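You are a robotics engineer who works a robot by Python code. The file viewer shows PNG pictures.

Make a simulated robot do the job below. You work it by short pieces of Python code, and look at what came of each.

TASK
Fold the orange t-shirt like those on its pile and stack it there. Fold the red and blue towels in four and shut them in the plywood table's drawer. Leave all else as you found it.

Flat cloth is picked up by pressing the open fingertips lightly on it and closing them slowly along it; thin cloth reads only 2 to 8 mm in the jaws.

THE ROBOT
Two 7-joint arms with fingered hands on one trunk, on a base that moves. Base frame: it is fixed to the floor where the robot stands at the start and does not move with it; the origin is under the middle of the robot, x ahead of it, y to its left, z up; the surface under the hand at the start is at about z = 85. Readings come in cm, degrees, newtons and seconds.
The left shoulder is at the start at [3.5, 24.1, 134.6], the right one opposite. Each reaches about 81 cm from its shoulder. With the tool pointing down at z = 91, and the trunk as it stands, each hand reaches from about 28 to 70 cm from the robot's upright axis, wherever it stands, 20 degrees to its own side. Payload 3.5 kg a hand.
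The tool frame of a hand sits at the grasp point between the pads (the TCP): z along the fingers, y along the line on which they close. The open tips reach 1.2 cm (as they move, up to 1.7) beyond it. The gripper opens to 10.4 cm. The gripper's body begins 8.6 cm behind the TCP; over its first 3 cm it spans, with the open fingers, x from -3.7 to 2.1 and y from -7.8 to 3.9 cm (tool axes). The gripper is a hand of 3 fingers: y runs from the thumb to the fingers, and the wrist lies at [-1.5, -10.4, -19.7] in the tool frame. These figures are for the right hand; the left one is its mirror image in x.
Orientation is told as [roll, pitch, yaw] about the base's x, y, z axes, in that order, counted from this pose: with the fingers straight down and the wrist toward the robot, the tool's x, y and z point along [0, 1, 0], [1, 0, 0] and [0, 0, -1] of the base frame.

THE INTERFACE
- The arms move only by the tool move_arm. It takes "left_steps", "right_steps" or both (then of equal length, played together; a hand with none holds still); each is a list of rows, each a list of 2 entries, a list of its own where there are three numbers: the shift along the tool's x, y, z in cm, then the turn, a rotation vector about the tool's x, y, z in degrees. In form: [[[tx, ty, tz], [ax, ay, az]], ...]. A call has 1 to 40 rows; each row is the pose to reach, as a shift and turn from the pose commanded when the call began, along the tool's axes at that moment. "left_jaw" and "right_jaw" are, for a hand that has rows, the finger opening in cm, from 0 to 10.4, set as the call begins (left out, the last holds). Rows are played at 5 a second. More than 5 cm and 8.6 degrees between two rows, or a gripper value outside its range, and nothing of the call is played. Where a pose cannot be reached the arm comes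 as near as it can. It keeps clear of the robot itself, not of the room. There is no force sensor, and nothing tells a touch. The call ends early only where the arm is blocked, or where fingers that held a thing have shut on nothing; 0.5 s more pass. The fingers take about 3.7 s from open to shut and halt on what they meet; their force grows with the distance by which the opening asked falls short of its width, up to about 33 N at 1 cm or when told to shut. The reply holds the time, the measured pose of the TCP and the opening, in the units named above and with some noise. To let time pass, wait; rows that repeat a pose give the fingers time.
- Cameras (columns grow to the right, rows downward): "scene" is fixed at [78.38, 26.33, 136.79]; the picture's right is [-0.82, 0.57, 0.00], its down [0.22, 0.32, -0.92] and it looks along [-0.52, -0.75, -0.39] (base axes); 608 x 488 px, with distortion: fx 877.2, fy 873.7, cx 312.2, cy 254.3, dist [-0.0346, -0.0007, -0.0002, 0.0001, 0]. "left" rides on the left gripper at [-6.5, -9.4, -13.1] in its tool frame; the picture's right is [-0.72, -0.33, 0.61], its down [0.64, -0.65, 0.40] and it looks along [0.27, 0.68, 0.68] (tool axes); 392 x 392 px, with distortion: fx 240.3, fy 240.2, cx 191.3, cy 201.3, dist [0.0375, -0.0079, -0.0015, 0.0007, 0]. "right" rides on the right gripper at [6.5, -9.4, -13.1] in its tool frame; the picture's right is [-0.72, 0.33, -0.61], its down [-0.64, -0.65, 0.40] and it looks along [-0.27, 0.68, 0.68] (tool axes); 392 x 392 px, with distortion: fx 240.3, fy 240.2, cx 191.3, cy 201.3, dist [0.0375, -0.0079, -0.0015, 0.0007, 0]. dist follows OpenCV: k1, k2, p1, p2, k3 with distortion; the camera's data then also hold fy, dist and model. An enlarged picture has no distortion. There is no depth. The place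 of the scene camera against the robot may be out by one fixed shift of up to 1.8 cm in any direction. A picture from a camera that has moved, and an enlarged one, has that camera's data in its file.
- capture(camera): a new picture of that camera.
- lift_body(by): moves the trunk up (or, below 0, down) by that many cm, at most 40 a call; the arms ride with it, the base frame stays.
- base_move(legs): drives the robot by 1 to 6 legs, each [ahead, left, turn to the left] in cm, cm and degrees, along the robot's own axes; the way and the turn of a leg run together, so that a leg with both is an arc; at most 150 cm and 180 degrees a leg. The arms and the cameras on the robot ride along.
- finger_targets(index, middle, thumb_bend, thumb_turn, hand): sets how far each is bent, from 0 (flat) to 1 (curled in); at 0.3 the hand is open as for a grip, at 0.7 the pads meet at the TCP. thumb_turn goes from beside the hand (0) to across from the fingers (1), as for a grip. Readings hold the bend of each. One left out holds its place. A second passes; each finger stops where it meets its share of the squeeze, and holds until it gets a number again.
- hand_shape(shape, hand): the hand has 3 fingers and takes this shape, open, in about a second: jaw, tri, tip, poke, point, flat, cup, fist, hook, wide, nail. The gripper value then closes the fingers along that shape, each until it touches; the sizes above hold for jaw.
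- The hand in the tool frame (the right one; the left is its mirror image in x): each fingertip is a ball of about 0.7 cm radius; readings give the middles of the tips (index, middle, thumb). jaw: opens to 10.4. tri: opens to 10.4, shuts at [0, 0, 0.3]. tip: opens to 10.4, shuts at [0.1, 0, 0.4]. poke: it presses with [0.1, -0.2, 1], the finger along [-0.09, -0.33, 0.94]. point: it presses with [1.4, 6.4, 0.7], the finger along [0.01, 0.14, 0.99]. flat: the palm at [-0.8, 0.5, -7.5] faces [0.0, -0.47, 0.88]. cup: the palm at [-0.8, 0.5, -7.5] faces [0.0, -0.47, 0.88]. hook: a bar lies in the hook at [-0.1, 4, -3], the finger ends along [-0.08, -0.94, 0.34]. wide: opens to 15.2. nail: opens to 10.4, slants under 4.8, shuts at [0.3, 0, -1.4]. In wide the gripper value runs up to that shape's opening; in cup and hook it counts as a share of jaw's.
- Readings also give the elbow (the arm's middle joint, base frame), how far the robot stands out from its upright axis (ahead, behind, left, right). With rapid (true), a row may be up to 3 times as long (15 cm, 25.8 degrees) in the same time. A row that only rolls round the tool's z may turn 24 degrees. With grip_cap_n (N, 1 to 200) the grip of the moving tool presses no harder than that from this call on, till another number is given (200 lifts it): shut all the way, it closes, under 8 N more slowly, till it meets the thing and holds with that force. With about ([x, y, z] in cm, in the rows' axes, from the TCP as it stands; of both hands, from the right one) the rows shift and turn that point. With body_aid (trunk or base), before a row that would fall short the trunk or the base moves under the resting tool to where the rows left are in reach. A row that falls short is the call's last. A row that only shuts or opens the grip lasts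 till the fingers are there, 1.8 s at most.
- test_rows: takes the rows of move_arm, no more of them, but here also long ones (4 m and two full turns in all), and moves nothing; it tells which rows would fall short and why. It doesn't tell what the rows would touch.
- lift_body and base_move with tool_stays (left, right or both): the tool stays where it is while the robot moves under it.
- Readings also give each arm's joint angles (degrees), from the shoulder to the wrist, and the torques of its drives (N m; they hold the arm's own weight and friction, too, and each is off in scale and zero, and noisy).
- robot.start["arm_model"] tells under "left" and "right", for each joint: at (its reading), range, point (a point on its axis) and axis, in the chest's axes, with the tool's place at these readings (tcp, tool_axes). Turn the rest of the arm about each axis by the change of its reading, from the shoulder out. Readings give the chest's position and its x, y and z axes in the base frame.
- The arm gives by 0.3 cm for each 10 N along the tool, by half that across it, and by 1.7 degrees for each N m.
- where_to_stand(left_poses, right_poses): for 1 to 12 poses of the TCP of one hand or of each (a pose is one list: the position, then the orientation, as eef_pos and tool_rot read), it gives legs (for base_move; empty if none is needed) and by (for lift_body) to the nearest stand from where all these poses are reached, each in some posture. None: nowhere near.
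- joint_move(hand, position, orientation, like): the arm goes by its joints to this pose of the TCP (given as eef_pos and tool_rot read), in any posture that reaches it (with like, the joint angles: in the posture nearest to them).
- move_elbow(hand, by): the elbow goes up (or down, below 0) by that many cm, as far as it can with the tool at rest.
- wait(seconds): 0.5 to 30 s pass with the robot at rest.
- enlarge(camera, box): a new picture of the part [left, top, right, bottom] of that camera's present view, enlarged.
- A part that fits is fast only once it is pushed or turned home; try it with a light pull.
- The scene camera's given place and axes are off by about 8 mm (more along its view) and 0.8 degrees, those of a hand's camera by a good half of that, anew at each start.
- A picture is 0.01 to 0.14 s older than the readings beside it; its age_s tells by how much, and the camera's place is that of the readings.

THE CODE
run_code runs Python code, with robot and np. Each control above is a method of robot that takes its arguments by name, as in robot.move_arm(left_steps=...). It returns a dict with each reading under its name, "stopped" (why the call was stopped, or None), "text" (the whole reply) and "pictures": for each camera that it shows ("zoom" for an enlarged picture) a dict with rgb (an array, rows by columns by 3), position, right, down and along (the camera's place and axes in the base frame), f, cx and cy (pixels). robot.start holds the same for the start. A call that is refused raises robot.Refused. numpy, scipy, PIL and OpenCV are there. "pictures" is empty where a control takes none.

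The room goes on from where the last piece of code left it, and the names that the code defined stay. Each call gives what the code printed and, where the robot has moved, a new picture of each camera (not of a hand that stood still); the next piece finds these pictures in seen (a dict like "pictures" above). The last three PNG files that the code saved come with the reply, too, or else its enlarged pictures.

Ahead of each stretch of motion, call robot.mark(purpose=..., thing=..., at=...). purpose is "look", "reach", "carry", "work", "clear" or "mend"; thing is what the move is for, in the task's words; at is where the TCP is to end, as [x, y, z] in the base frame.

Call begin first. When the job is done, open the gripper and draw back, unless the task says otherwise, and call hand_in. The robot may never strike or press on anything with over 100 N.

Request:
begin()

```text
The code runs in /workdir/runs/start0.
clock: 0.0
left_eef_pos: [47.2, -2.23, 115.28]
left_tool_rot: [0.1, 0.0, 0.0]
left_finger_gap: 10.38
left_shape: jaw
left_bend: [0.3, 0.3, 0.3, 0.97]
left_fingertips: [[-0.59, 5.83, 0.26], [1.14, 5.86, 0.36], [-0.02, -5.86, 0.26]]
left_joint angles: [83.4, 10.3, -79.5, 100.7, 45.5, -97.6, 82.9]
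left_joint torques: [13.58, 1.0, 5.85, 3.34, -0.75, -0.01, -0.04]
left_elbow: [33.4, 26.7, 130.4]
right_eef_pos: [29.81, -35.33, 100.98]
right_tool_rot: [0.0, 0.1, 0.0]
right_finger_gap: 10.35
right_shape: jaw
right_bend: [0.3, 0.3, 0.3, 0.97]
right_fingertips: [[0.61, 5.86, 0.35], [-1.11, 5.89, 0.4], [0.0, -5.92, 0.24]]
right_joint angles: [-36.1, 48.0, 20.4, 141.5, 33.8, -66.9, 28.3]
right_joint torques: [0.93, 5.26, 3.8, 3.16, -0.22, 0.5, 0.05]
right_elbow: [-6.5, -47.1, 117.7]
trunk travel left (down, up): [-44.1, 31.3]
robot x, y, heading: [-0.01, -0.07, -0.1]
stands out: [55.0, 24.0, 32.0, 55.0]
chest position: [1.53, -0.0, 134.68]
chest axes: [[0.9991, 0.0, -0.0426], [0.0, 1.0, 0.0], [0.0426, 0.0, 0.9991]]
at 0 s; pictures: scene, right, left
```

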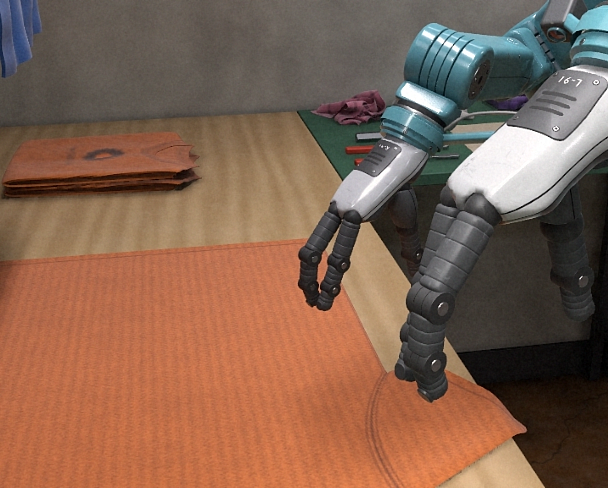

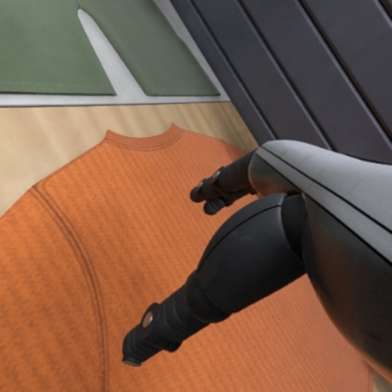

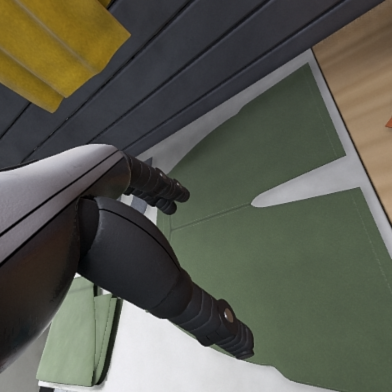

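```python
import numpy as np, cv2
from PIL import Image
s=robot.start
print(s.keys())
for k,p in s['pictures'].items():
    print(k,{a:(b if a!='rgb' else b.shape) for a,b in p.items()})
print(s['arm_model'])
print(s['text'])
print([m for m in dir(robot) if not m.startswith('_')])
r=robot.enlarge(camera='scene',box=[0,100,230,230])
print(r['text'])
```

```text
dict_keys(['stopped', 'text', 'clock', 'left_eef_pos', 'left_tool_rot', 'left_finger_gap', 'left_shape', 'left_bend', 'left_fingertips', 'left_joint angles', 'left_joint torques', 'left_elbow', 'right_eef_pos', 'right_tool_rot', 'right_finger_gap', 'right_shape', 'right_bend', 'right_fingertips', 'right_joint angles', 'right_joint torques', 'right_elbow', 'trunk travel left (down, up)', 'robot x, y, heading', 'stands out', 'chest position', 'chest axes', 'pictures', 'arm_model'])
scene {'position': array([ 78.38,  26.33, 136.79]), 'right': array([-0.8211,  0.5709,  0.    ]), 'down': array([ 0.2248,  0.3234, -0.9192]), 'along': array([-0.5247, -0.7547, -0.3938]), 'f': 877.2, 'cx': 312.2, 'cy': 254.3, 'fy': 873.7, 'dist': array([-0.0346, -0.0007, -0.0002,  0.0001,  0.    ]), 'model': 'radial', 'age_s': 0.061, 'rgb': (488, 608, 3)}
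right {'position': array([ 20.43, -28.78, 114.19]), 'right': array([ 0.3273, -0.7176,  0.6147]), 'down': array([-0.6511, -0.6427, -0.4037]), 'along': array([ 0.6848, -0.2681, -0.6776]), 'f': 240.3, 'cx': 191.3, 'cy': 201.3, 'fy': 240.2, 'dist': array([ 0.0375, -0.0079, -0.0015,  0.0007,  0.    ]), 'model': 'radial', 'age_s': 0.032, 'rgb': (392, 392, 3)}
left {'position': array([ 37.78,  -8.81, 128.37]), 'right': array([-0.3248, -0.7196, -0.6138]), 'down': array([-0.6528,  0.6401, -0.405 ]), 'along': array([ 0.6844,  0.2692, -0.6776]), 'f': 240.3, 'cx': 191.3, 'cy': 201.3, 'fy': 240.2, 'dist': array([ 0.0375, -0.0079, -0.0015,  0.0007,  0.    ]), 'model': 'radial', 'age_s': 0.026, 'rgb': (392, 392, 3)}
{'left': {'at': [83.44, 10.3, -79.49, 100.72, 45.48, -97.62, 82.89], 'range': [[-66.0, 170.0], [-23.0, 147.0], [-147.0, 147.0], [2.0, 144.0], [-164.0, 164.0], [-115.0, 115.0], [-172.0, 172.0]], 'point': [[2.0, 17.35, 0.0], [2.0, 24.05, 0.0], [10.84, 25.67, -1.02], [32.04, 26.66, -2.93], [35.0, 17.89, -1.56], [35.19, -0.73, 1.83], [38.68, -0.73, -2.42]], 'axis': [[0.0, -1.0, 0.0], [0.1142, 0.0, 0.9935], [-0.9774, -0.1788, 0.1124], [-0.0799, -0.1795, -0.9805], [-0.0102, 0.9837, -0.1793], [-0.7667, -0.1228, -0.6302], [-0.6349, -0.0006, 0.7726]], 'slides': [False, False, False, False, False, False, False], 'tcp': [46.46, -2.23, -17.43], 'tool_axes': [[0.0004, 1.0, 0.001], [0.9991, -0.0004, 0.0421], [0.0421, 0.001, -0.9991]]}, 'right': {'at': [-36.06, 48.03, 20.38, 141.5, 33.85, -66.88, 28.32], 'range': [[-66.0, 170.0], [-23.0, 147.0], [-147.0, 147.0], [2.0, 144.0], [-164.0, 164.0], [-115.0, 115.0], [-172.0, 172.0]], 'point': [[2.0, -17.35, 0.0], [2.0, -24.05, 0.0], [-1.56, -30.78, -4.89], [-7.26, -47.14, -17.29], [1.88, -45.1, -17.16], [18.44, -36.83, -13.18], [21.92, -36.83, -17.44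]], 'axis': [[0.0, -1.0, 0.0], [-0.8084, 0.0, 0.5886], [-0.3937, -0.7435, -0.5406], [0.1288, -0.6269, 0.7683], [0.8747, 0.4369, 0.2099], [0.3672, -0.88, 0.3013], [0.6344, 0.0, -0.773]], 'slides': [False, False, False, False, False, False, False], 'tcp': [29.69, -35.33, -32.46], 'tool_axes': [[-0.0006, 1.0, -0.0005], [0.9991, 0.0007, 0.0414], [0.0414, -0.0005, -0.9991]]}}
clock: 0.0
left_eef_pos: [47.2, -2.23, 115.28]
left_tool_rot: [0.1, 0.0, 0.0]
left_finger_gap: 10.38
left_shape: jaw
left_bend: [0.3, 0.3, 0.3, 0.97]
left_fingertips: [[-0.59, 5.83, 0.26], [1.14, 5.86, 0.36], [-0.02, -5.86, 0.26]]
left_joint angles: [83.4, 10.3, -79.5, 100.7, 45.5, -97.6, 82.9]
left_joint torques: [13.58, 1.0, 5.85, 3.34, -0.75, -0.01, -0.04]
left_elbow: [33.4, 26.7, 130.4]
right_eef_pos: [29.81, -35.33, 100.98]
right_tool_rot: [0.0, 0.1, 0.0]
right_finger_gap: 10.35
right_shape: jaw
right_bend: [0.3, 0.3, 0.3, 0.97]
right_fingertips: [[0.61, 5.86, 0.35], [-1.11, 5.89, 0.4], [0.0, -5.92, 0.24]]
right_joint angles: [-36.1, 48.0, 20.4, 141.5, 33.8, -66.9, 28.3]
right_joint torques: [0.93, 5.26, 3.8, 3.16, -0.22, 0.5, 0.05]
right_elbow: [-6.5, -47.1, 117.7]
trunk travel left (down, up): [-44.1, 31.3]
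robot x, y, heading: [-0.01, -0.07, -0.1]
stands out: [55.0, 24.0, 32.0, 55.0]
chest position: [1.53, -0.0, 134.68]
chest axes: [[0.9991, 0.0, -0.0426], [0.0, 1.0, 0.0], [0.0426, 0.0, 0.9991]]
['Refused', 'start']
2.62 times; it has an f, cx and cy of its own
at 0 s; pictures: 002_zoom.png
```

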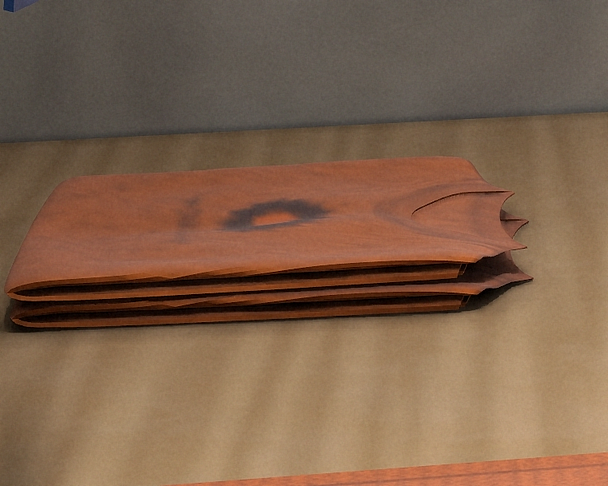

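```python
from scipy.spatial.transform import Rotation as Rot
def proj(p,P):
    P=np.asarray(P,float); d=P-np.array(p['position'])
    x=d@np.array(p['right']); y=d@np.array(p['down']); z=d@np.array(p['along'])
    with np.errstate(all='ignore'):
        a=x/z; b=y/z
    k=p.get('dist',None)
    r2=a*a+b*b
    if k is not None:
        k1,k2,p1,p2,k3=k
        rad=1+k1*r2+k2*r2*r2+k3*r2**3
        a,b=a*rad+2*p1*a*b+p2*(r2+2*a*a), b*rad+p1*(r2+2*b*b)+2*p2*a*b
    u=p['f']*a+p['cx']; v=p.get('fy',p['f'])*b+p['cy']
    bad=(z<=0.1)|(r2>3)
    u=np.where(bad,-1e4,u); v=np.where(bad,-1e4,v)
    return np.stack([u,v],-1)
def ray(p,u,v):
    K=np.array([[p['f'],0,p['cx']],[0,p.get('fy',p['f']),p['cy']],[0,0,1]])
    k=p.get('dist',None)
    q=cv2.undistortPoints(np.array([[[u,v]]],float),K,None if k is None else np.array(k,float))[0,0]
    d=q[0]*np.array(p['right'])+q[1]*np.array(p['down'])+np.array(p['along'])
    return np.array(p['position']),d/np.linalg.norm(d)
def hit(p,u,v,z=85):
    o,d=ray(p,u,v); return o+d*(z-o[2])/d[2]
def tri(*obs):
    A=np.zeros((3,3)); b=np.zeros(3); rs=[]
    for p,u,v in obs:
        o,d=ray(p,u,v); M=np.eye(3)-np.outer(d,d); A+=M; b+=M@o; rs.append((o,M))
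    X=np.linalg.solve(A,b)
    return X,[round(float(np.linalg.norm(M@(X-o))),2) for o,M in rs]
def topmap(p,xr,yr,z=85,s=6,grid=10):
    # picture: up = +x, left = +y
    xs=np.arange(xr[1],xr[0],-1/s); ys=np.arange(yr[1],yr[0],-1/s)
    X,Y=np.meshgrid(xs,ys,indexing='ij')
    uv=proj(p,np.stack([X,Y,np.full_like(X,z)],-1)).astype(np.float32)
    im=cv2.remap(np.ascontiguousarray(p['rgb']),uv[...,0],uv[...,1],cv2.INTER_CUBIC)
    if grid:
        ov=im.copy()
        for x in np.arange(np.ceil(xr[0]/grid)*grid,xr[1],grid):
            r=int(round((xr[1]-x)*s)); cv2.line(ov,(0,r),(im.shape[1],r),(255,255,255),1); cv2.putText(im,str(int(x)),(2,r-2),0,0.4,(0,255,255),1);cv2.putText(ov,str(int(x)),(2,r-2),0,0.4,(0,255,255),1)
        for y in np.arange(np.ceil(yr[0]/grid)*grid,yr[1],grid):
            c=int(round((yr[1]-y)*s)); cv2.line(ov,(c,0),(c,im.shape[0]),(255,255,255),1); cv2.putText(im,str(int(y)),(c+2,12),0,0.4,(0,255,255),1);cv2.putText(ov,str(int(y)),(c+2,12),0,0.4,(0,255,255),1)
        im=cv2.addWeighted(im,0.7,ov,0.3,0)
    return im
def save(im,name): Image.fromarray(im).save(name)
P0=robot.start['pictures']
save(topmap(P0['scene'],(-20,110),(-130,30),s=6),'m_scene.png')
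save(topmap(P0['right'],(10,110),(-100,40),s=6),'m_right.png')
save(topmap(P0['left'],(10,130),(-40,130),s=6),'m_left.png')
```

```text
at 0 s; pictures: m_scene.png, m_right.png, m_left.png
```

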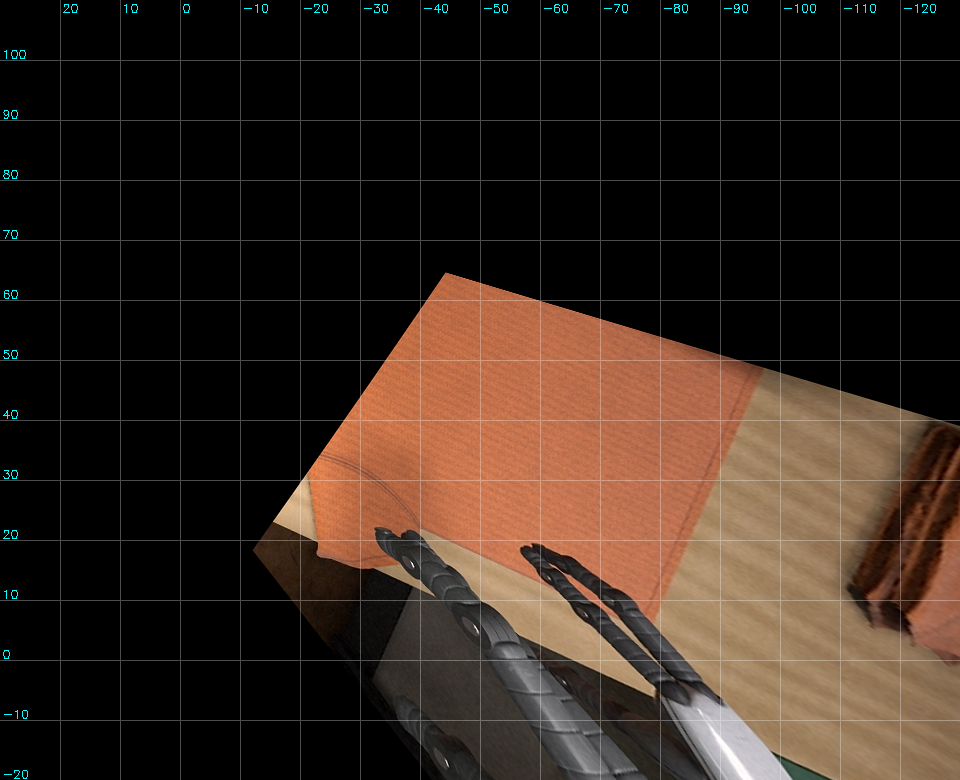

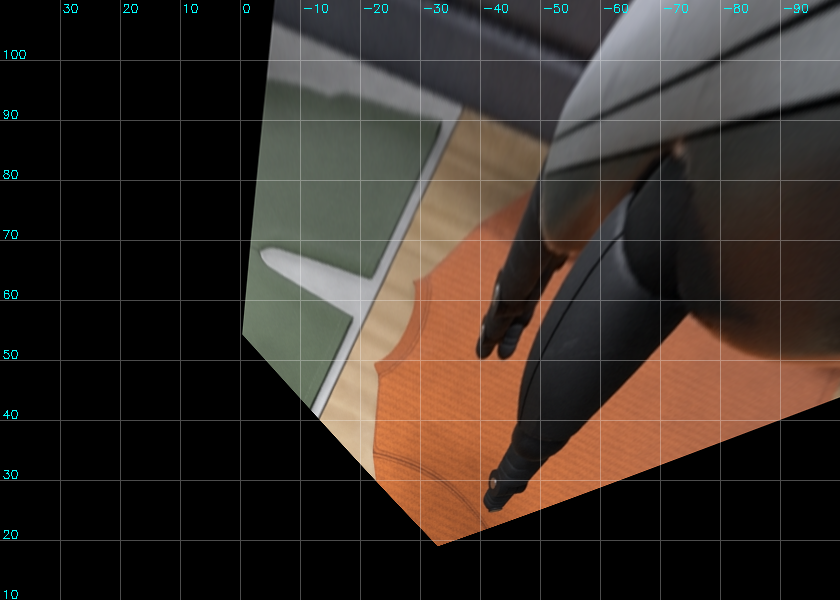

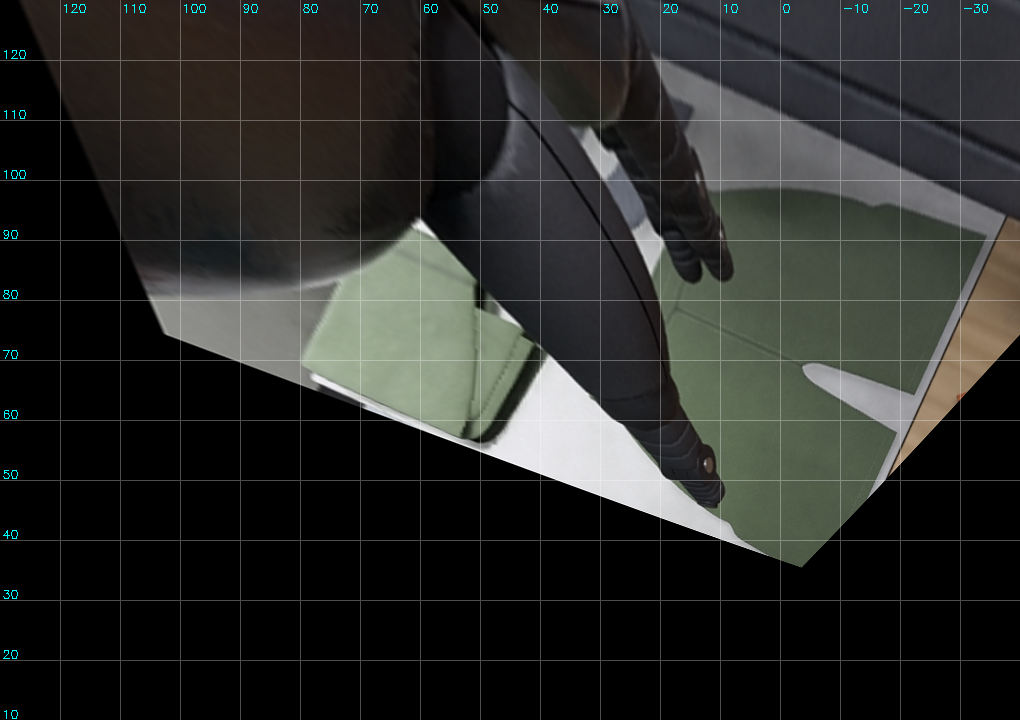

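```python
a=robot.enlarge(camera='scene',box=[0,0,150,120])['pictures']['zoom']
b=robot.enlarge(camera='scene',box=[280,60,608,260])['pictures']['zoom']
c=robot.enlarge(camera='left',box=[0,0,200,200])['pictures']['zoom']
```

```text
at 0 s; pictures: 003_zoom.png, 004_zoom.png, 005_zoom.png
```

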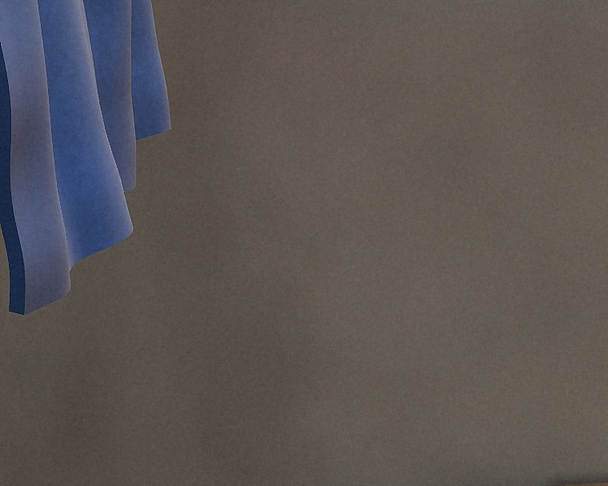

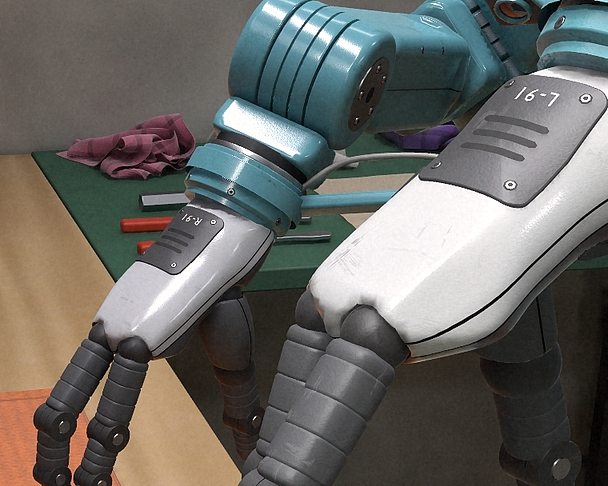

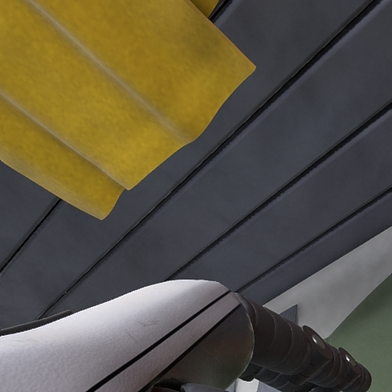

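```python
a=robot.enlarge(camera='scene',box=[380,240,608,488])['pictures']['zoom']
b=robot.enlarge(camera='left',box=[100,120,230,250])['pictures']['zoom']
c=robot.enlarge(camera='left',box=[0,240,150,392])['pictures']['zoom']
```

```text
at 0 s; pictures: 006_zoom.png, 007_zoom.png, 008_zoom.png
```

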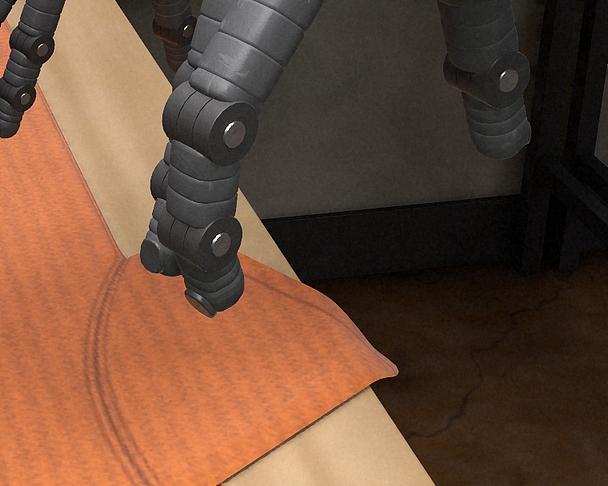

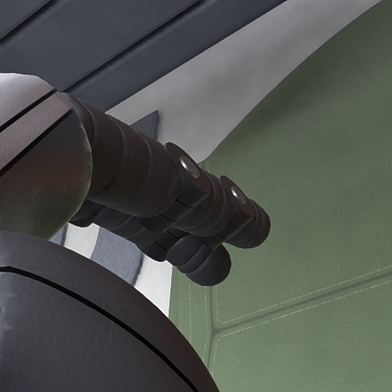

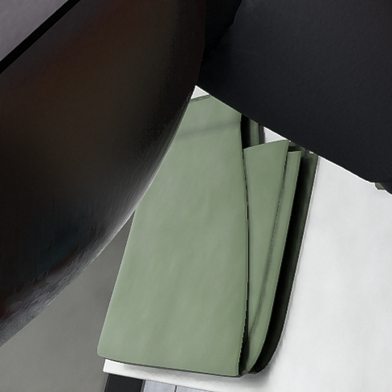

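```python
S=P0['scene']
def edgefit(p,pts,z=85):
    Q=np.array([hit(p,u,v,z)[:2] for u,v in pts]); c=Q.mean(0); d=np.linalg.svd(Q-c)[2][0]
    return Q,np.degrees(np.arctan2(d[1],d[0]))
print(edgefit(S,[(297,111),(340,178),(466,366),(547,488)]))
print(edgefit(S,[(0,126),(297,111)]))
print(edgefit(P0['left'],[(311,50),(391,206)]))
print(edgefit(P0['right'],[(0,107),(228,101)]))
print('green',[hit(S,*q).round(1) for q in [(343,177),(440,175),(297,111)]])
im=cv2.resize(S['rgb'],None,fx=2,fy=2,interpolation=cv2.INTER_CUBIC); save(im,'s2.png')
```

```text
(array([[ -38.32085905, -148.00735774],
       [ -15.84162314, -100.02010617],
       [  13.57078452,  -35.73693057],
       [  23.01871056,  -15.21518831]]), np.float64(65.23515284646363))
(array([[  25.3939895 , -175.64017665],
       [ -38.32085905, -148.00735774]]), np.float64(156.5538576857233))
(array([[ 93.11344916, -37.12142526],
       [ 52.69858995, -19.8878422 ]]), np.float64(156.90577596365398))
(array([[ 40.22197427, -13.15766609],
       [ 90.60078628, -36.52185168]]), np.float64(-24.880459389349994))
green [array([ -16.7, -100.2,   85. ]), array([-32.6, -90.6,  85. ]), array([ -38.3, -148. ,   85. ])]
at 0 s; pictures: s2.png
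```

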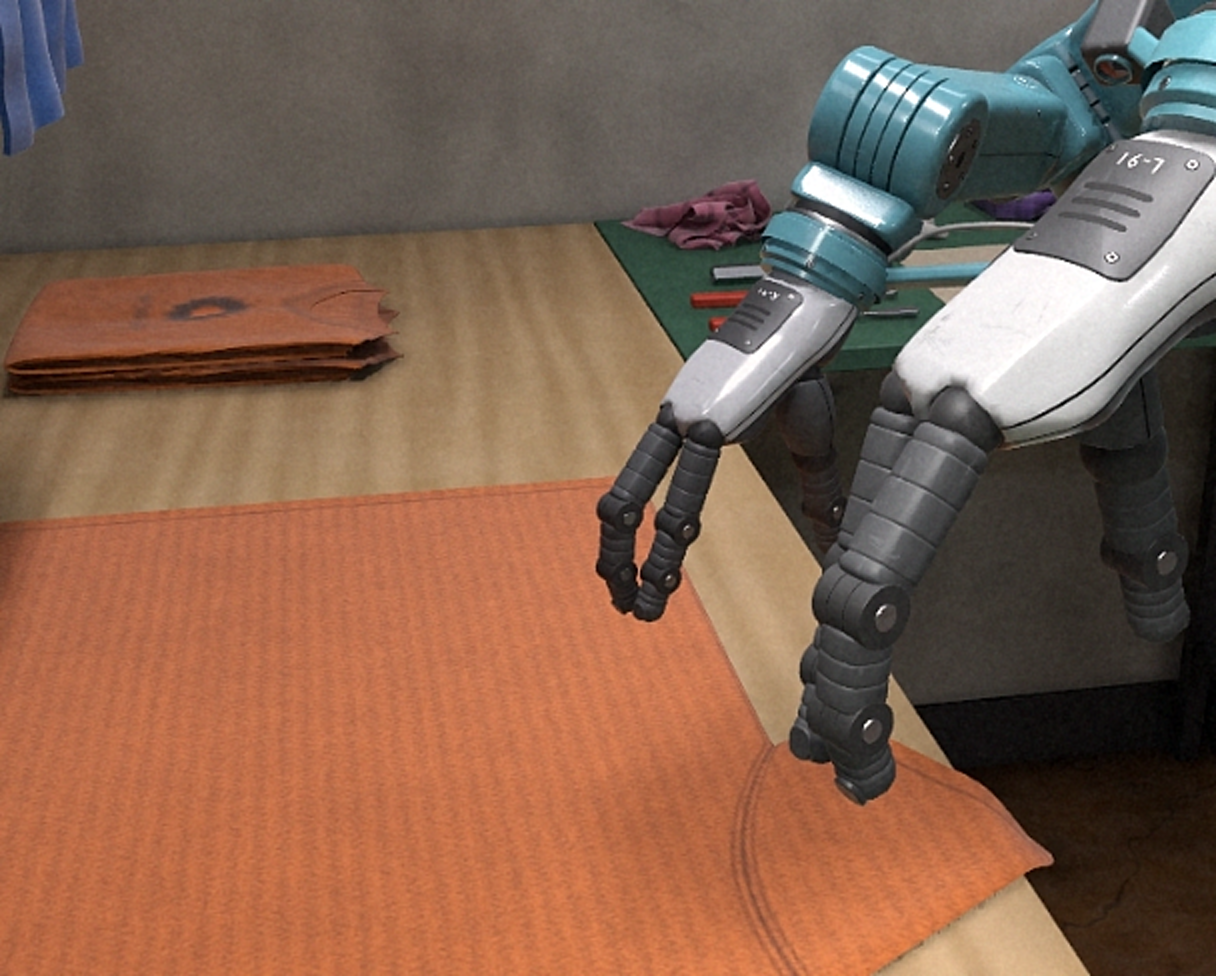

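```python
TH=-24.3
RT=Rot.from_euler('z',TH,degrees=True).as_matrix()   # table axes in base frame
R0=np.array([[0,1,0],[1,0,0],[0,0,-1]],float).T
def toT(p): return np.asarray(p,float)@RT
def toB(p): return np.asarray(p,float)@RT.T
def ori(roll=0,pitch=0,yaw=0): return Rot.from_euler('xyz',[roll,pitch,yaw],degrees=True).as_matrix()@R0
def eul(R): return Rot.from_matrix(R@R0.T).as_euler('xyz',degrees=True)
def camT(p):
    q=dict(p)
    for k in ('position','right','down','along'): q[k]=toT(p[k])
    return q
cmd={}; last={}
def sync(r,hands=('left','right')):
    for h in hands: cmd[h]=(toT(r[h+'_eef_pos']),RT.T@ori(*r[h+'_tool_rot']))
def show(r):
    last.clear(); last.update(r)
    for h in ('left','right'):
        print(h,'T',toT(r[h+'_eef_pos']).round(2),'rot',eul(RT.T@ori(*r[h+'_tool_rot'])).round(1),'gap',r[h+'_finger_gap'],'elbow',toT(r[h+'_elbow']).round(0),'q',r[h+'_joint angles'])
    x,y,hd=r['robot x, y, heading']
    print('t',r['clock'],'base T',toT([x,y,0])[:2].round(1),round(hd-TH,1),'chest',toT(r['chest position']).round(1),'bow',round(float(np.degrees(np.arcsin(-r['chest axes'][0][2]))),1),'travel',r['trunk travel left (down, up)'],'out',r['stands out'],'stopped',r['stopped'])
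def mark(purpose,thing,at): robot.mark(purpose=purpose,thing=thing,at=[float(v) for v in toB(at).round(1)])
def leg_to(a,b,hd=0):
    x,y,h=last['robot x, y, heading']; d=toB([a,b,0])[:2]-np.array([x,y]); t=np.radians(h)
    return [float(d[0]*np.cos(t)+d[1]*np.sin(t)),float(-d[0]*np.sin(t)+d[1]*np.cos(t)),float(hd+TH-h)]
def rows_for(h,poses):
    p0,Rc=cmd[h]
    return [[[float(v) for v in Rc.T@(np.asarray(p)-p0)],[float(v) for v in Rot.from_matrix(Rc.T@R).as_rotvec(degrees=True)]] for p,R in poses]
sync(robot.start); show(robot.start)
ST=camT(P0['scene'])
for z in (87,88,89,90):
    print(z,[hit(ST,*q,z)[:2].round(1) for q in [(3,181),(25,141),(178,132),(197,165),(194,146),(199,157)]])
print([hit(ST,*q)[:2].round(1) for q in [(4,197),(183,190)]])
save(topmap(ST,(15,105),(-150,10),s=6),'m_scene.png')
print(leg_to(0,-34))
```

```text
left T [ 43.94  17.39 115.28] rot [ 0.1  0.  24.3] gap 10.38 elbow [ 19.  38. 130.] q [83.4, 10.3, -79.5, 100.7, 45.5, -97.6, 82.9]
right T [ 41.71 -19.93 100.98] rot [-0.   0.1 24.3] gap 10.35 elbow [ 13. -46. 118.] q [-36.1, 48.0, 20.4, 141.5, 33.8, -66.9, 28.3]
t 0.0 base T [ 0.  -0.1] 24.2 chest [  1.4   0.6 134.7] bow 2.4 travel [-44.1, 31.3] out [55.0, 24.0, 32.0, 55.0] stopped None
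87 [array([  88.1, -101.3]), array([  87.2, -128. ]), array([  55.5, -129. ]), array([  53. , -104.4]), array([  52.8, -117.5]), array([  52.3, -109.6])]
88 [array([ 87.5, -98.1]), array([  86.7, -124.3]), array([  55.6, -125.3]), array([  53.2, -101.2]), array([  52.9, -114.1]), array([  52.5, -106.3])]
89 [array([ 87., -95.]), array([  86.1, -120.6]), array([  55.7, -121.6]), array([ 53.3, -98. ]), array([  53.1, -110.6]), array([  52.6, -102.9])]
90 [array([ 86.4, -91.8]), array([  85.6, -116.9]), array([  55.8, -117.9]), array([ 53.5, -94.7]), array([  53.3, -107.1]), array([ 52.8, -99.6])]
[array([ 87.7, -98.2]), array([ 56.2, -96.1])]
[-13.927505338829954, -30.942066603189694, -24.2]
at 0 s; pictures: m_scene.png
```

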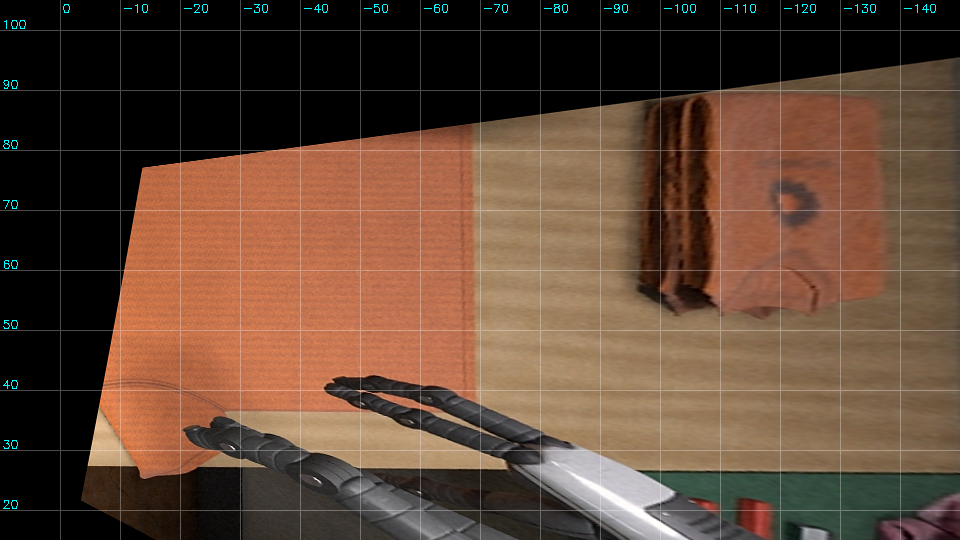

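```python
def poseB(p,R): return [float(v) for v in toB(p)]+[float(v) for v in eul(RT@R)]
for pit in (0,-20,-35):
    try:
        r=robot.where_to_stand(left_poses=[poseB([84,-8,86],ori(0,pit,0)),poseB([58,-8,90],ori(0,0,0))],right_poses=[poseB([84,-64,86],ori(0,pit,0)),poseB([58,-64,90],ori(0,0,0))])
        print(pit,{k:v for k,v in r.items() if k in('legs','by','text')})
    except Exception as e: print(e)
print(ori(0,-20,0)[:,2])
```

```text
0 {'text': 'legs: None\nby: None', 'legs': None, 'by': None}
-20 {'text': 'legs: [[-7.5, -45.0, 0.0], [0.0, 0.0, -15.0]]\nby: -20.0', 'legs': [[-7.5, -45.0, 0.0], [0.0, 0.0, -15.0]], 'by': -20.0}
-35 {'text': 'legs: [[-7.5, -45.0, 0.0], [0.0, 0.0, -30.0]]\nby: -20.0', 'legs': [[-7.5, -45.0, 0.0], [0.0, 0.0, -30.0]], 'by': -20.0}
[ 0.34202014  0.         -0.93969262]
at 0 s; pictures: scene
```

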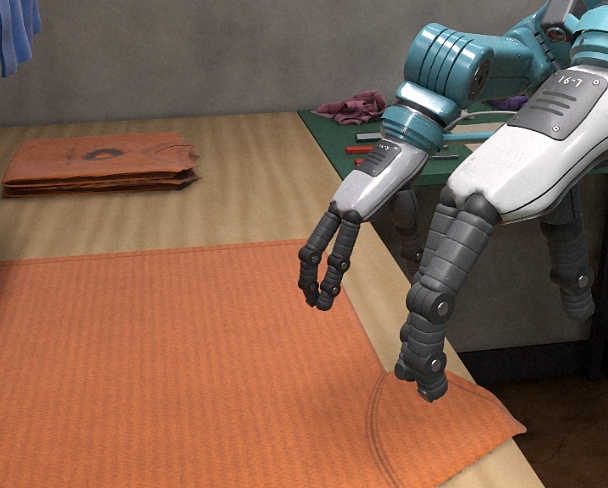

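```python
def arc_to(a,b,hd=0):
    d=leg_to(a,b,hd); th=np.radians(d[2])
    if abs(th)<1e-3: return d
    c,s=np.cos(-th/2),np.sin(-th/2); k=(th/2)/np.sin(th/2)
    return [float(k*(c*d[0]-s*d[1])),float(k*(s*d[0]+c*d[1])),d[2]]
L=arc_to(-1,-36); print(L)
mark('reach','orange t-shirt',[46,-38,115])
r=robot.base_move(legs=[L]); sync(r); show(r); print(r['text'][:300])
```

```text
[-8.592799561750915, -35.180969294286754, -24.2]
left T [ 46.38 -37.15 115.29] rot [0.1 0.  0.5] gap 10.38 elbow [ 32.  -8. 130.] q [83.4, 10.3, -79.5, 100.7, 45.5, -97.6, 82.9]
right T [ 29.3  -70.4  100.96] rot [0.  0.1 0.6] gap 10.38 elbow [ -7. -83. 118.] q [-36.1, 48.0, 20.4, 141.5, 33.8, -66.9, 28.3]
t 2.6 base T [ -1.  -35.1] 0.8 chest [  0.7 -35.4 134.7] bow 2.4 travel [-44.1, 31.3] out [55.0, 24.0, 32.0, 55.0] stopped None
clock: 2.6
left_eef_pos: [26.98, -52.94, 115.29]
left_tool_rot: [0.1, 0.0, -23.8]
left_finger_gap: 10.38
left_shape: jaw
left_bend: [0.3, 0.3, 0.3, 0.97]
left_fingertips: [[-0.59, 5.83, 0.26], [1.14, 5.86, 0.36], [-0.02, -5.86, 0.26]]
left_joint angles: [83.4, 10.3, -79.5, 100.7, 45.5, -97.6, 82.9]
at 3 s; pictures: scene, right, left
```

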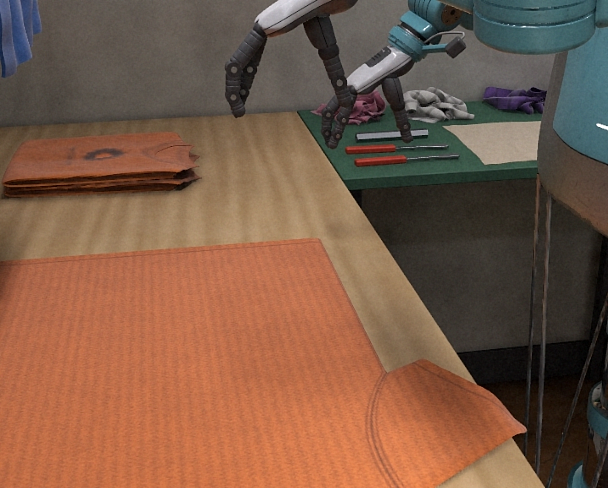

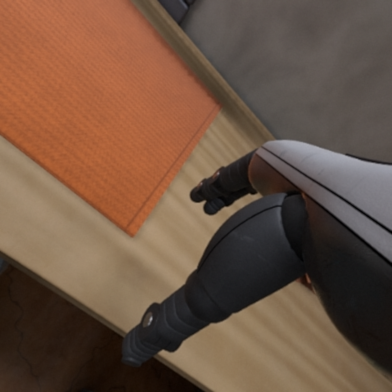

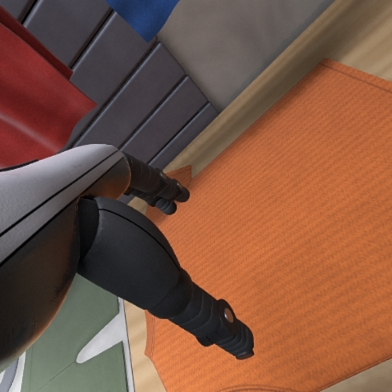

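```python
P1={k:camT(v) for k,v in seen.items()}
save(topmap(P1['left'],(15,110),(-100,30),s=7),'m_left.png')
save(topmap(P1['right'],(15,110),(-140,-10),s=6),'m_right.png')
save(cv2.resize(P1['left']['rgb'],None,fx=2.5,fy=2.5,interpolation=cv2.INTER_CUBIC),'l.png')
```

```text
at 3 s; pictures: m_left.png, m_right.png, l.png
```

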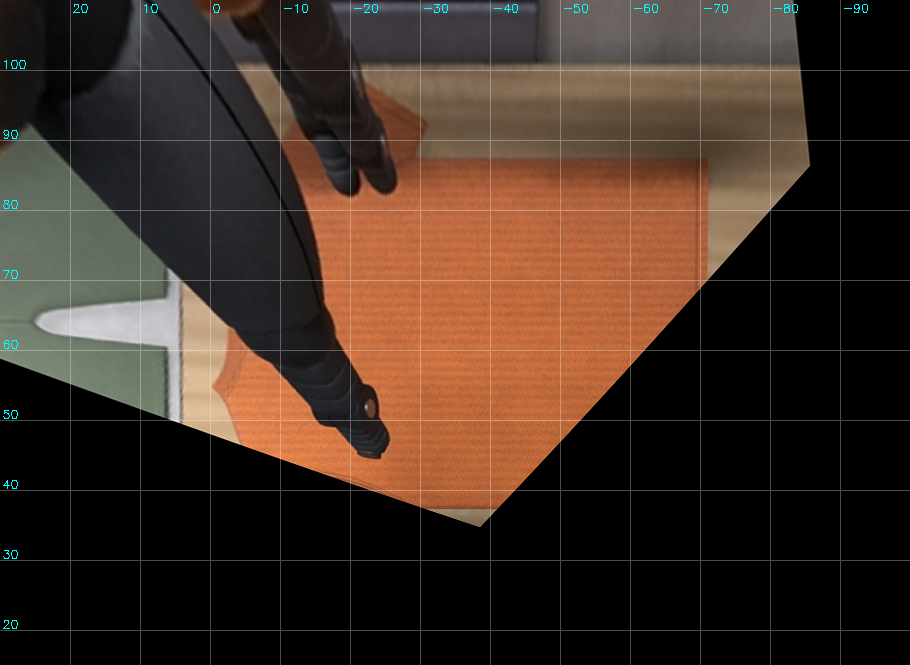

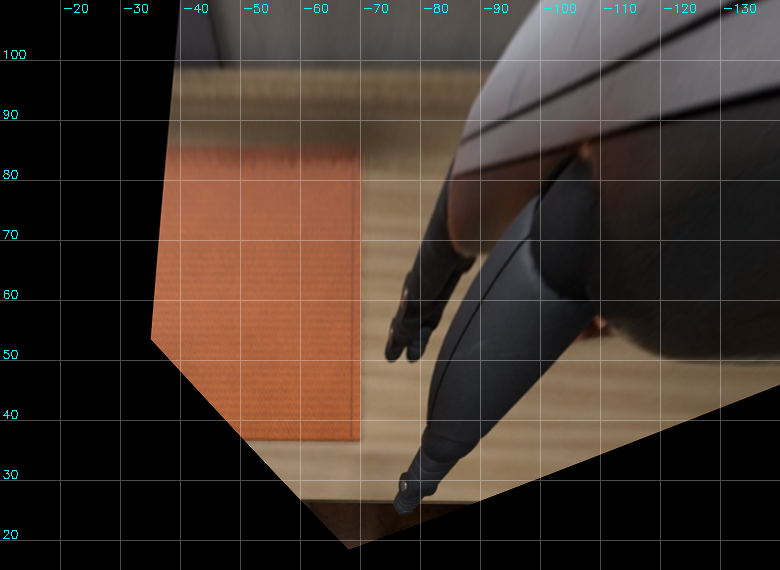

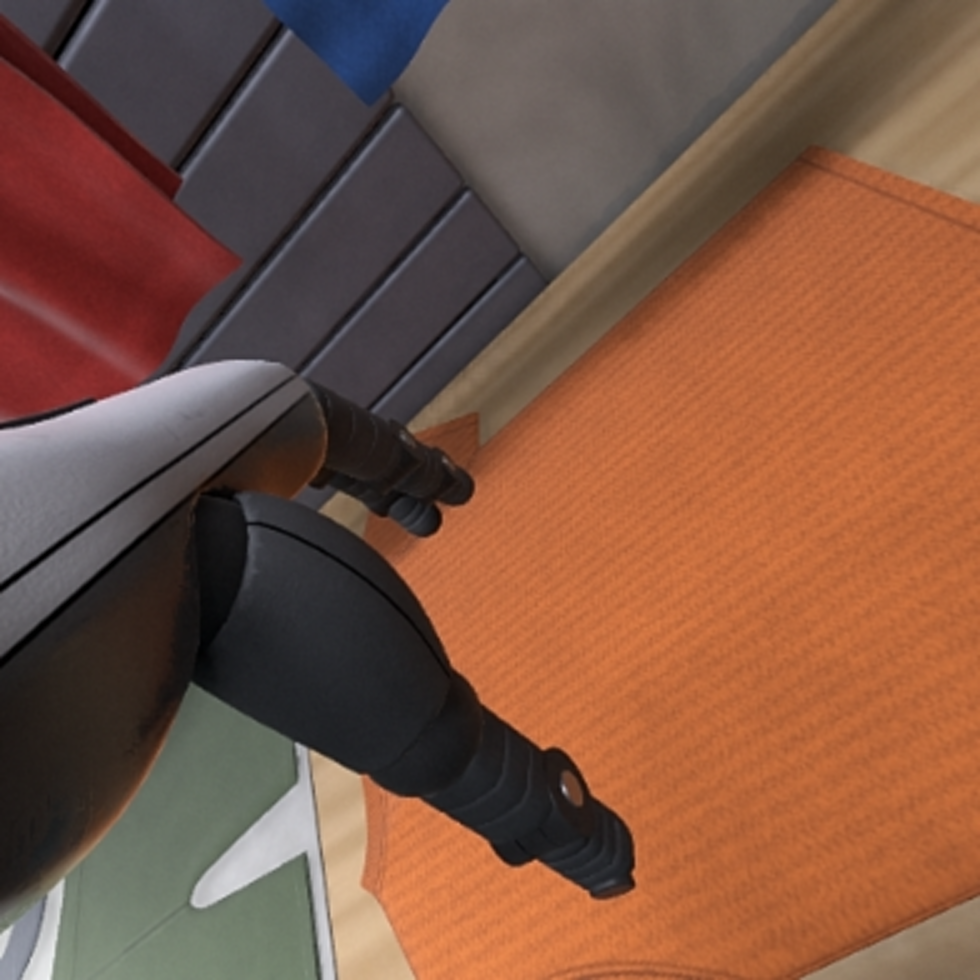

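```python
from scipy.interpolate import PchipInterpolator, CubicSpline
from scipy.spatial.transform import Slerp, RotationSpline
def dense(h,wps,tk,start=None):
    p0,Rc=start or cmd[h]
    Ps=np.array([p0]+[np.asarray(w[0],float) for w in wps]); Rs=[Rc]
    for w in wps: Rs.append(Rs[-1] if w[1] is None else w[1])
    f=PchipInterpolator(tk,Ps); sl=Slerp(tk,Rot.from_matrix(np.array(Rs)))
    return f,sl
def plan(left=None,right=None,v=4.0,w=7.0,ease=True,nmin=1):
    H={k:x for k,x in (('left',left),('right',right)) if x}
    n=len(next(iter(H.values()))); seg=np.full(n,1e-3)
    for h,wps in H.items():
        assert len(wps)==n
        p,R=cmd[h]
        for i,(q,Q) in enumerate(wps):
            Q=R if Q is None else Q
            seg[i]=max(seg[i],np.linalg.norm(np.asarray(q)-p)/v,np.degrees(Rot.from_matrix(R.T@Q).magnitude())/w); p,R=np.asarray(q,float),Q
    tk=np.r_[0,np.cumsum(seg)]; F={h:dense(h,H[h],tk) for h in H}
    t=np.linspace(0,tk[-1],600); ds=np.full(599,1e-9)
    for h,(f,sl) in F.items():
        ds=np.maximum(ds,np.linalg.norm(np.diff(f(t),axis=0),axis=1)/v)
        Rr=sl(t); ds=np.maximum(ds,np.degrees((Rr[:-1].inv()*Rr[1:]).magnitude())/w)
    s=np.r_[0,np.cumsum(ds)]
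    N=max(nmin,int(np.ceil(s[-1]+(1 if ease and s[-1]>1.5 else 0))))
    st=np.ones(N)
    if ease and N>=3: st[0]=0.55; st[-1]=0.45
    tt=np.clip(np.interp(np.cumsum(st)/st.sum()*s[-1],s,t),0,tk[-1])
    return {h:list(zip(f(tt),sl(tt).as_matrix())) for h,(f,sl) in F.items()}
def play(pl,lj=None,rj=None,quiet=False,**kw):
    N=len(next(iter(pl.values()))); r=None
    for i in range(0,N,40):
        a={h+'_steps':rows_for(h,ps[i:i+40]) for h,ps in pl.items()}
        if lj is not None and i==0: a['left_jaw']=float(lj)
        if rj is not None and i==0: a['right_jaw']=float(rj)
        r=robot.move_arm(**a,**kw)
        for h,ps in pl.items(): cmd[h]=(np.array(ps[i:i+40][-1][0],float),ps[i:i+40][-1][1])
        if r['stopped']:
            print('STOPPED',r['stopped']); sync(r,tuple(pl)); break
    if quiet: last.clear(); last.update(r)
    else: show(r)
    return r
def go(left=None,right=None,v=4.0,w=7.0,lj=None,rj=None,nmin=1,quiet=False,**kw):
    return play(plan(left,right,v,w,nmin=nmin),lj,rj,quiet,**kw)
def test(pl):
    r=robot.test_rows(**{h+'_steps':rows_for(h,ps[:40]) for h,ps in pl.items()}); return r['text']
def fakecam(h,p,R):
    m=1 if h=='right' else -1
    q=dict(P1[h]); q['position']=np.asarray(p)+R@np.array([6.5*m,-9.4,-13.1])
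    q['right']=R@np.array([-0.72,0.33*m,-0.61*m]); q['down']=R@np.array([-0.64*m,-0.65,0.40]); q['along']=R@np.array([-0.27*m,0.68,0.68]); return q
pile=[[53,-98,88],[87,-98,88],[87,-124,88],[53,-124,88]]
rail=[[85,10,110],[85,10,145],[85,-35,145],[85,-85,145],[85,-85,110],[85,-35,110]]
Rl=((42,-82,108),ori(0,0,-55)); Ll=((38,-8,122),ori(0,-42,-15))
print(proj(fakecam('right',*Rl),pile).round()); print(proj(fakecam('left',*Ll),rail).round())
print(test(plan(left=[Ll],right=[Rl])))
```

```text
[[159. 195.]
 [ 95.  45.]
 [185.  73.]
 [237. 180.]]
[[168. 284.]
 [ 76. 188.]
 [204.  70.]
 [354. -73.]
 [442.  36.]
 [293. 171.]]
left hand would fall short: row 5, 6, 7, 8, 9 (row 5: joint 4 at its end (1 is at the shoulder); short by 1.0 cm and 1.0 degrees; the last pose is in reach with the trunk moved by 10.0 cm; with body_aid the robot looks for a place from which the rows are in reach)
left fingertips at the last pose, as now bent (base frame): [[34.5, -26.2, 125.6], [35.7, -25.0, 125.6], [28.1, -20.2, 117.9]]
right fingertips at the last pose, as now bent (base frame): [[6.2, -97.6, 107.7], [4.6, -98.0, 107.6], [3.5, -86.2, 107.8]]
at 3 s; pictures: scene
```

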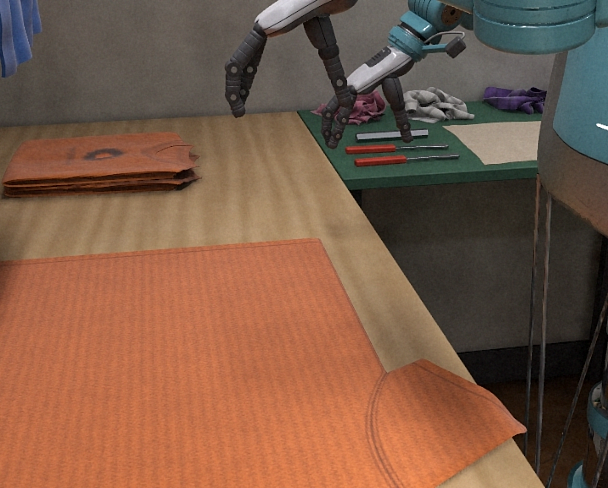

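```python
for Ll in [((44,-4,110),ori(0,-55,-30)),((44,-4,106),ori(0,-55,-35))]:
    print(fakecam('left',*Ll)['position'].round(),proj(fakecam('left',*Ll),rail).round().tolist())
    print(test(plan(left=[Ll])))
Rl=((46,-82,110),ori(0,0,-65))
print(proj(fakecam('right',*Rl),pile).round().tolist(),test(plan(right=[Rl])))
```

```text
[ 27.  -2. 110.] [[125.0, 306.0], [42.0, 185.0], [188.0, 98.0], [306.0, 24.0], [386.0, 97.0], [269.0, 190.0]]
every row is in reach
left fingertips at the last pose, as now bent (base frame): [[40.1, -24.9, 114.5], [41.5, -24.1, 114.6], [36.6, -19.1, 105.0]]
[ 27.  -0. 106.] [[99.0, 303.0], [15.0, 179.0], [169.0, 100.0], [280.0, 41.0], [351.0, 109.0], [246.0, 189.0]]
every row is in reach
left fingertips at the last pose, as now bent (base frame): [[39.8, -25.1, 110.5], [41.3, -24.3, 110.6], [36.8, -18.9, 101.0]]
[[150.0, 207.0], [56.0, 49.0], [156.0, 64.0], [222.0, 174.0]] every row is in reach
right fingertips at the last pose, as now bent (base frame): [[8.9, -99.4, 109.7], [7.2, -99.5, 109.6], [8.1, -87.7, 109.8]]
at 3 s; pictures: scene
```

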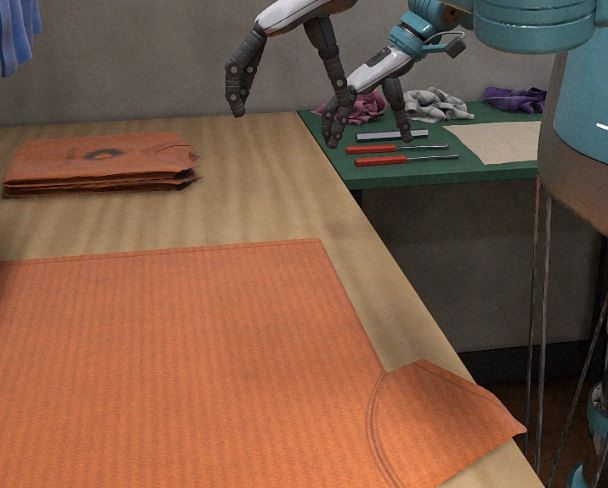

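```python
Ll=((44,-4,110),ori(0,-52,-22)); Rl=((46,-82,110),ori(0,0,-65))
mark('look','pile of t-shirts and hanging towels',Rl[0])
r=go(left=[Ll],right=[Rl])
def cap(c): return camT(robot.capture(camera=c)['pictures'][c])
def zoom(c,box): return camT(robot.enlarge(camera=c,box=[int(v) for v in box])['pictures']['zoom'])
P2={k:cap(k) for k in ('left','right')}
Z2=zoom('right',[45,40,235,230])
save(cv2.resize(P2['left']['rgb'],None,fx=2.5,fy=2.5,interpolation=cv2.INTER_CUBIC),'l.png')
save(cv2.resize(Z2['rgb'],None,fx=2,fy=2,interpolation=cv2.INTER_CUBIC),'r.png')
save(topmap(Z2,(40,100),(-135,-85),z=88,s=14,grid=5),'m.png')
```

```text
left T [ 43.96  -3.96 109.88] rot [ -0.4 -52.  -21.6] gap 10.38 elbow [  6.  19. 131.] q [43.2, 85.1, -84.0, 118.8, -84.7, -38.4, 153.4]
right T [ 46.02 -81.97 110.04] rot [  0.   -0.2 -65. ] gap 10.38 elbow [ 16. -79. 116.] q [31.5, 42.8, -9.0, 104.6, 11.0, -112.5, 65.6]
t 5.3 base T [ -1.  -35.2] 0.8 chest [  0.7 -35.3 134.7] bow 2.4 travel [-44.1, 31.3] out [50.0, 24.0, 60.0, 55.0] stopped None
at 5 s; pictures: scene, right, left, l.png, r.png, m.png
```

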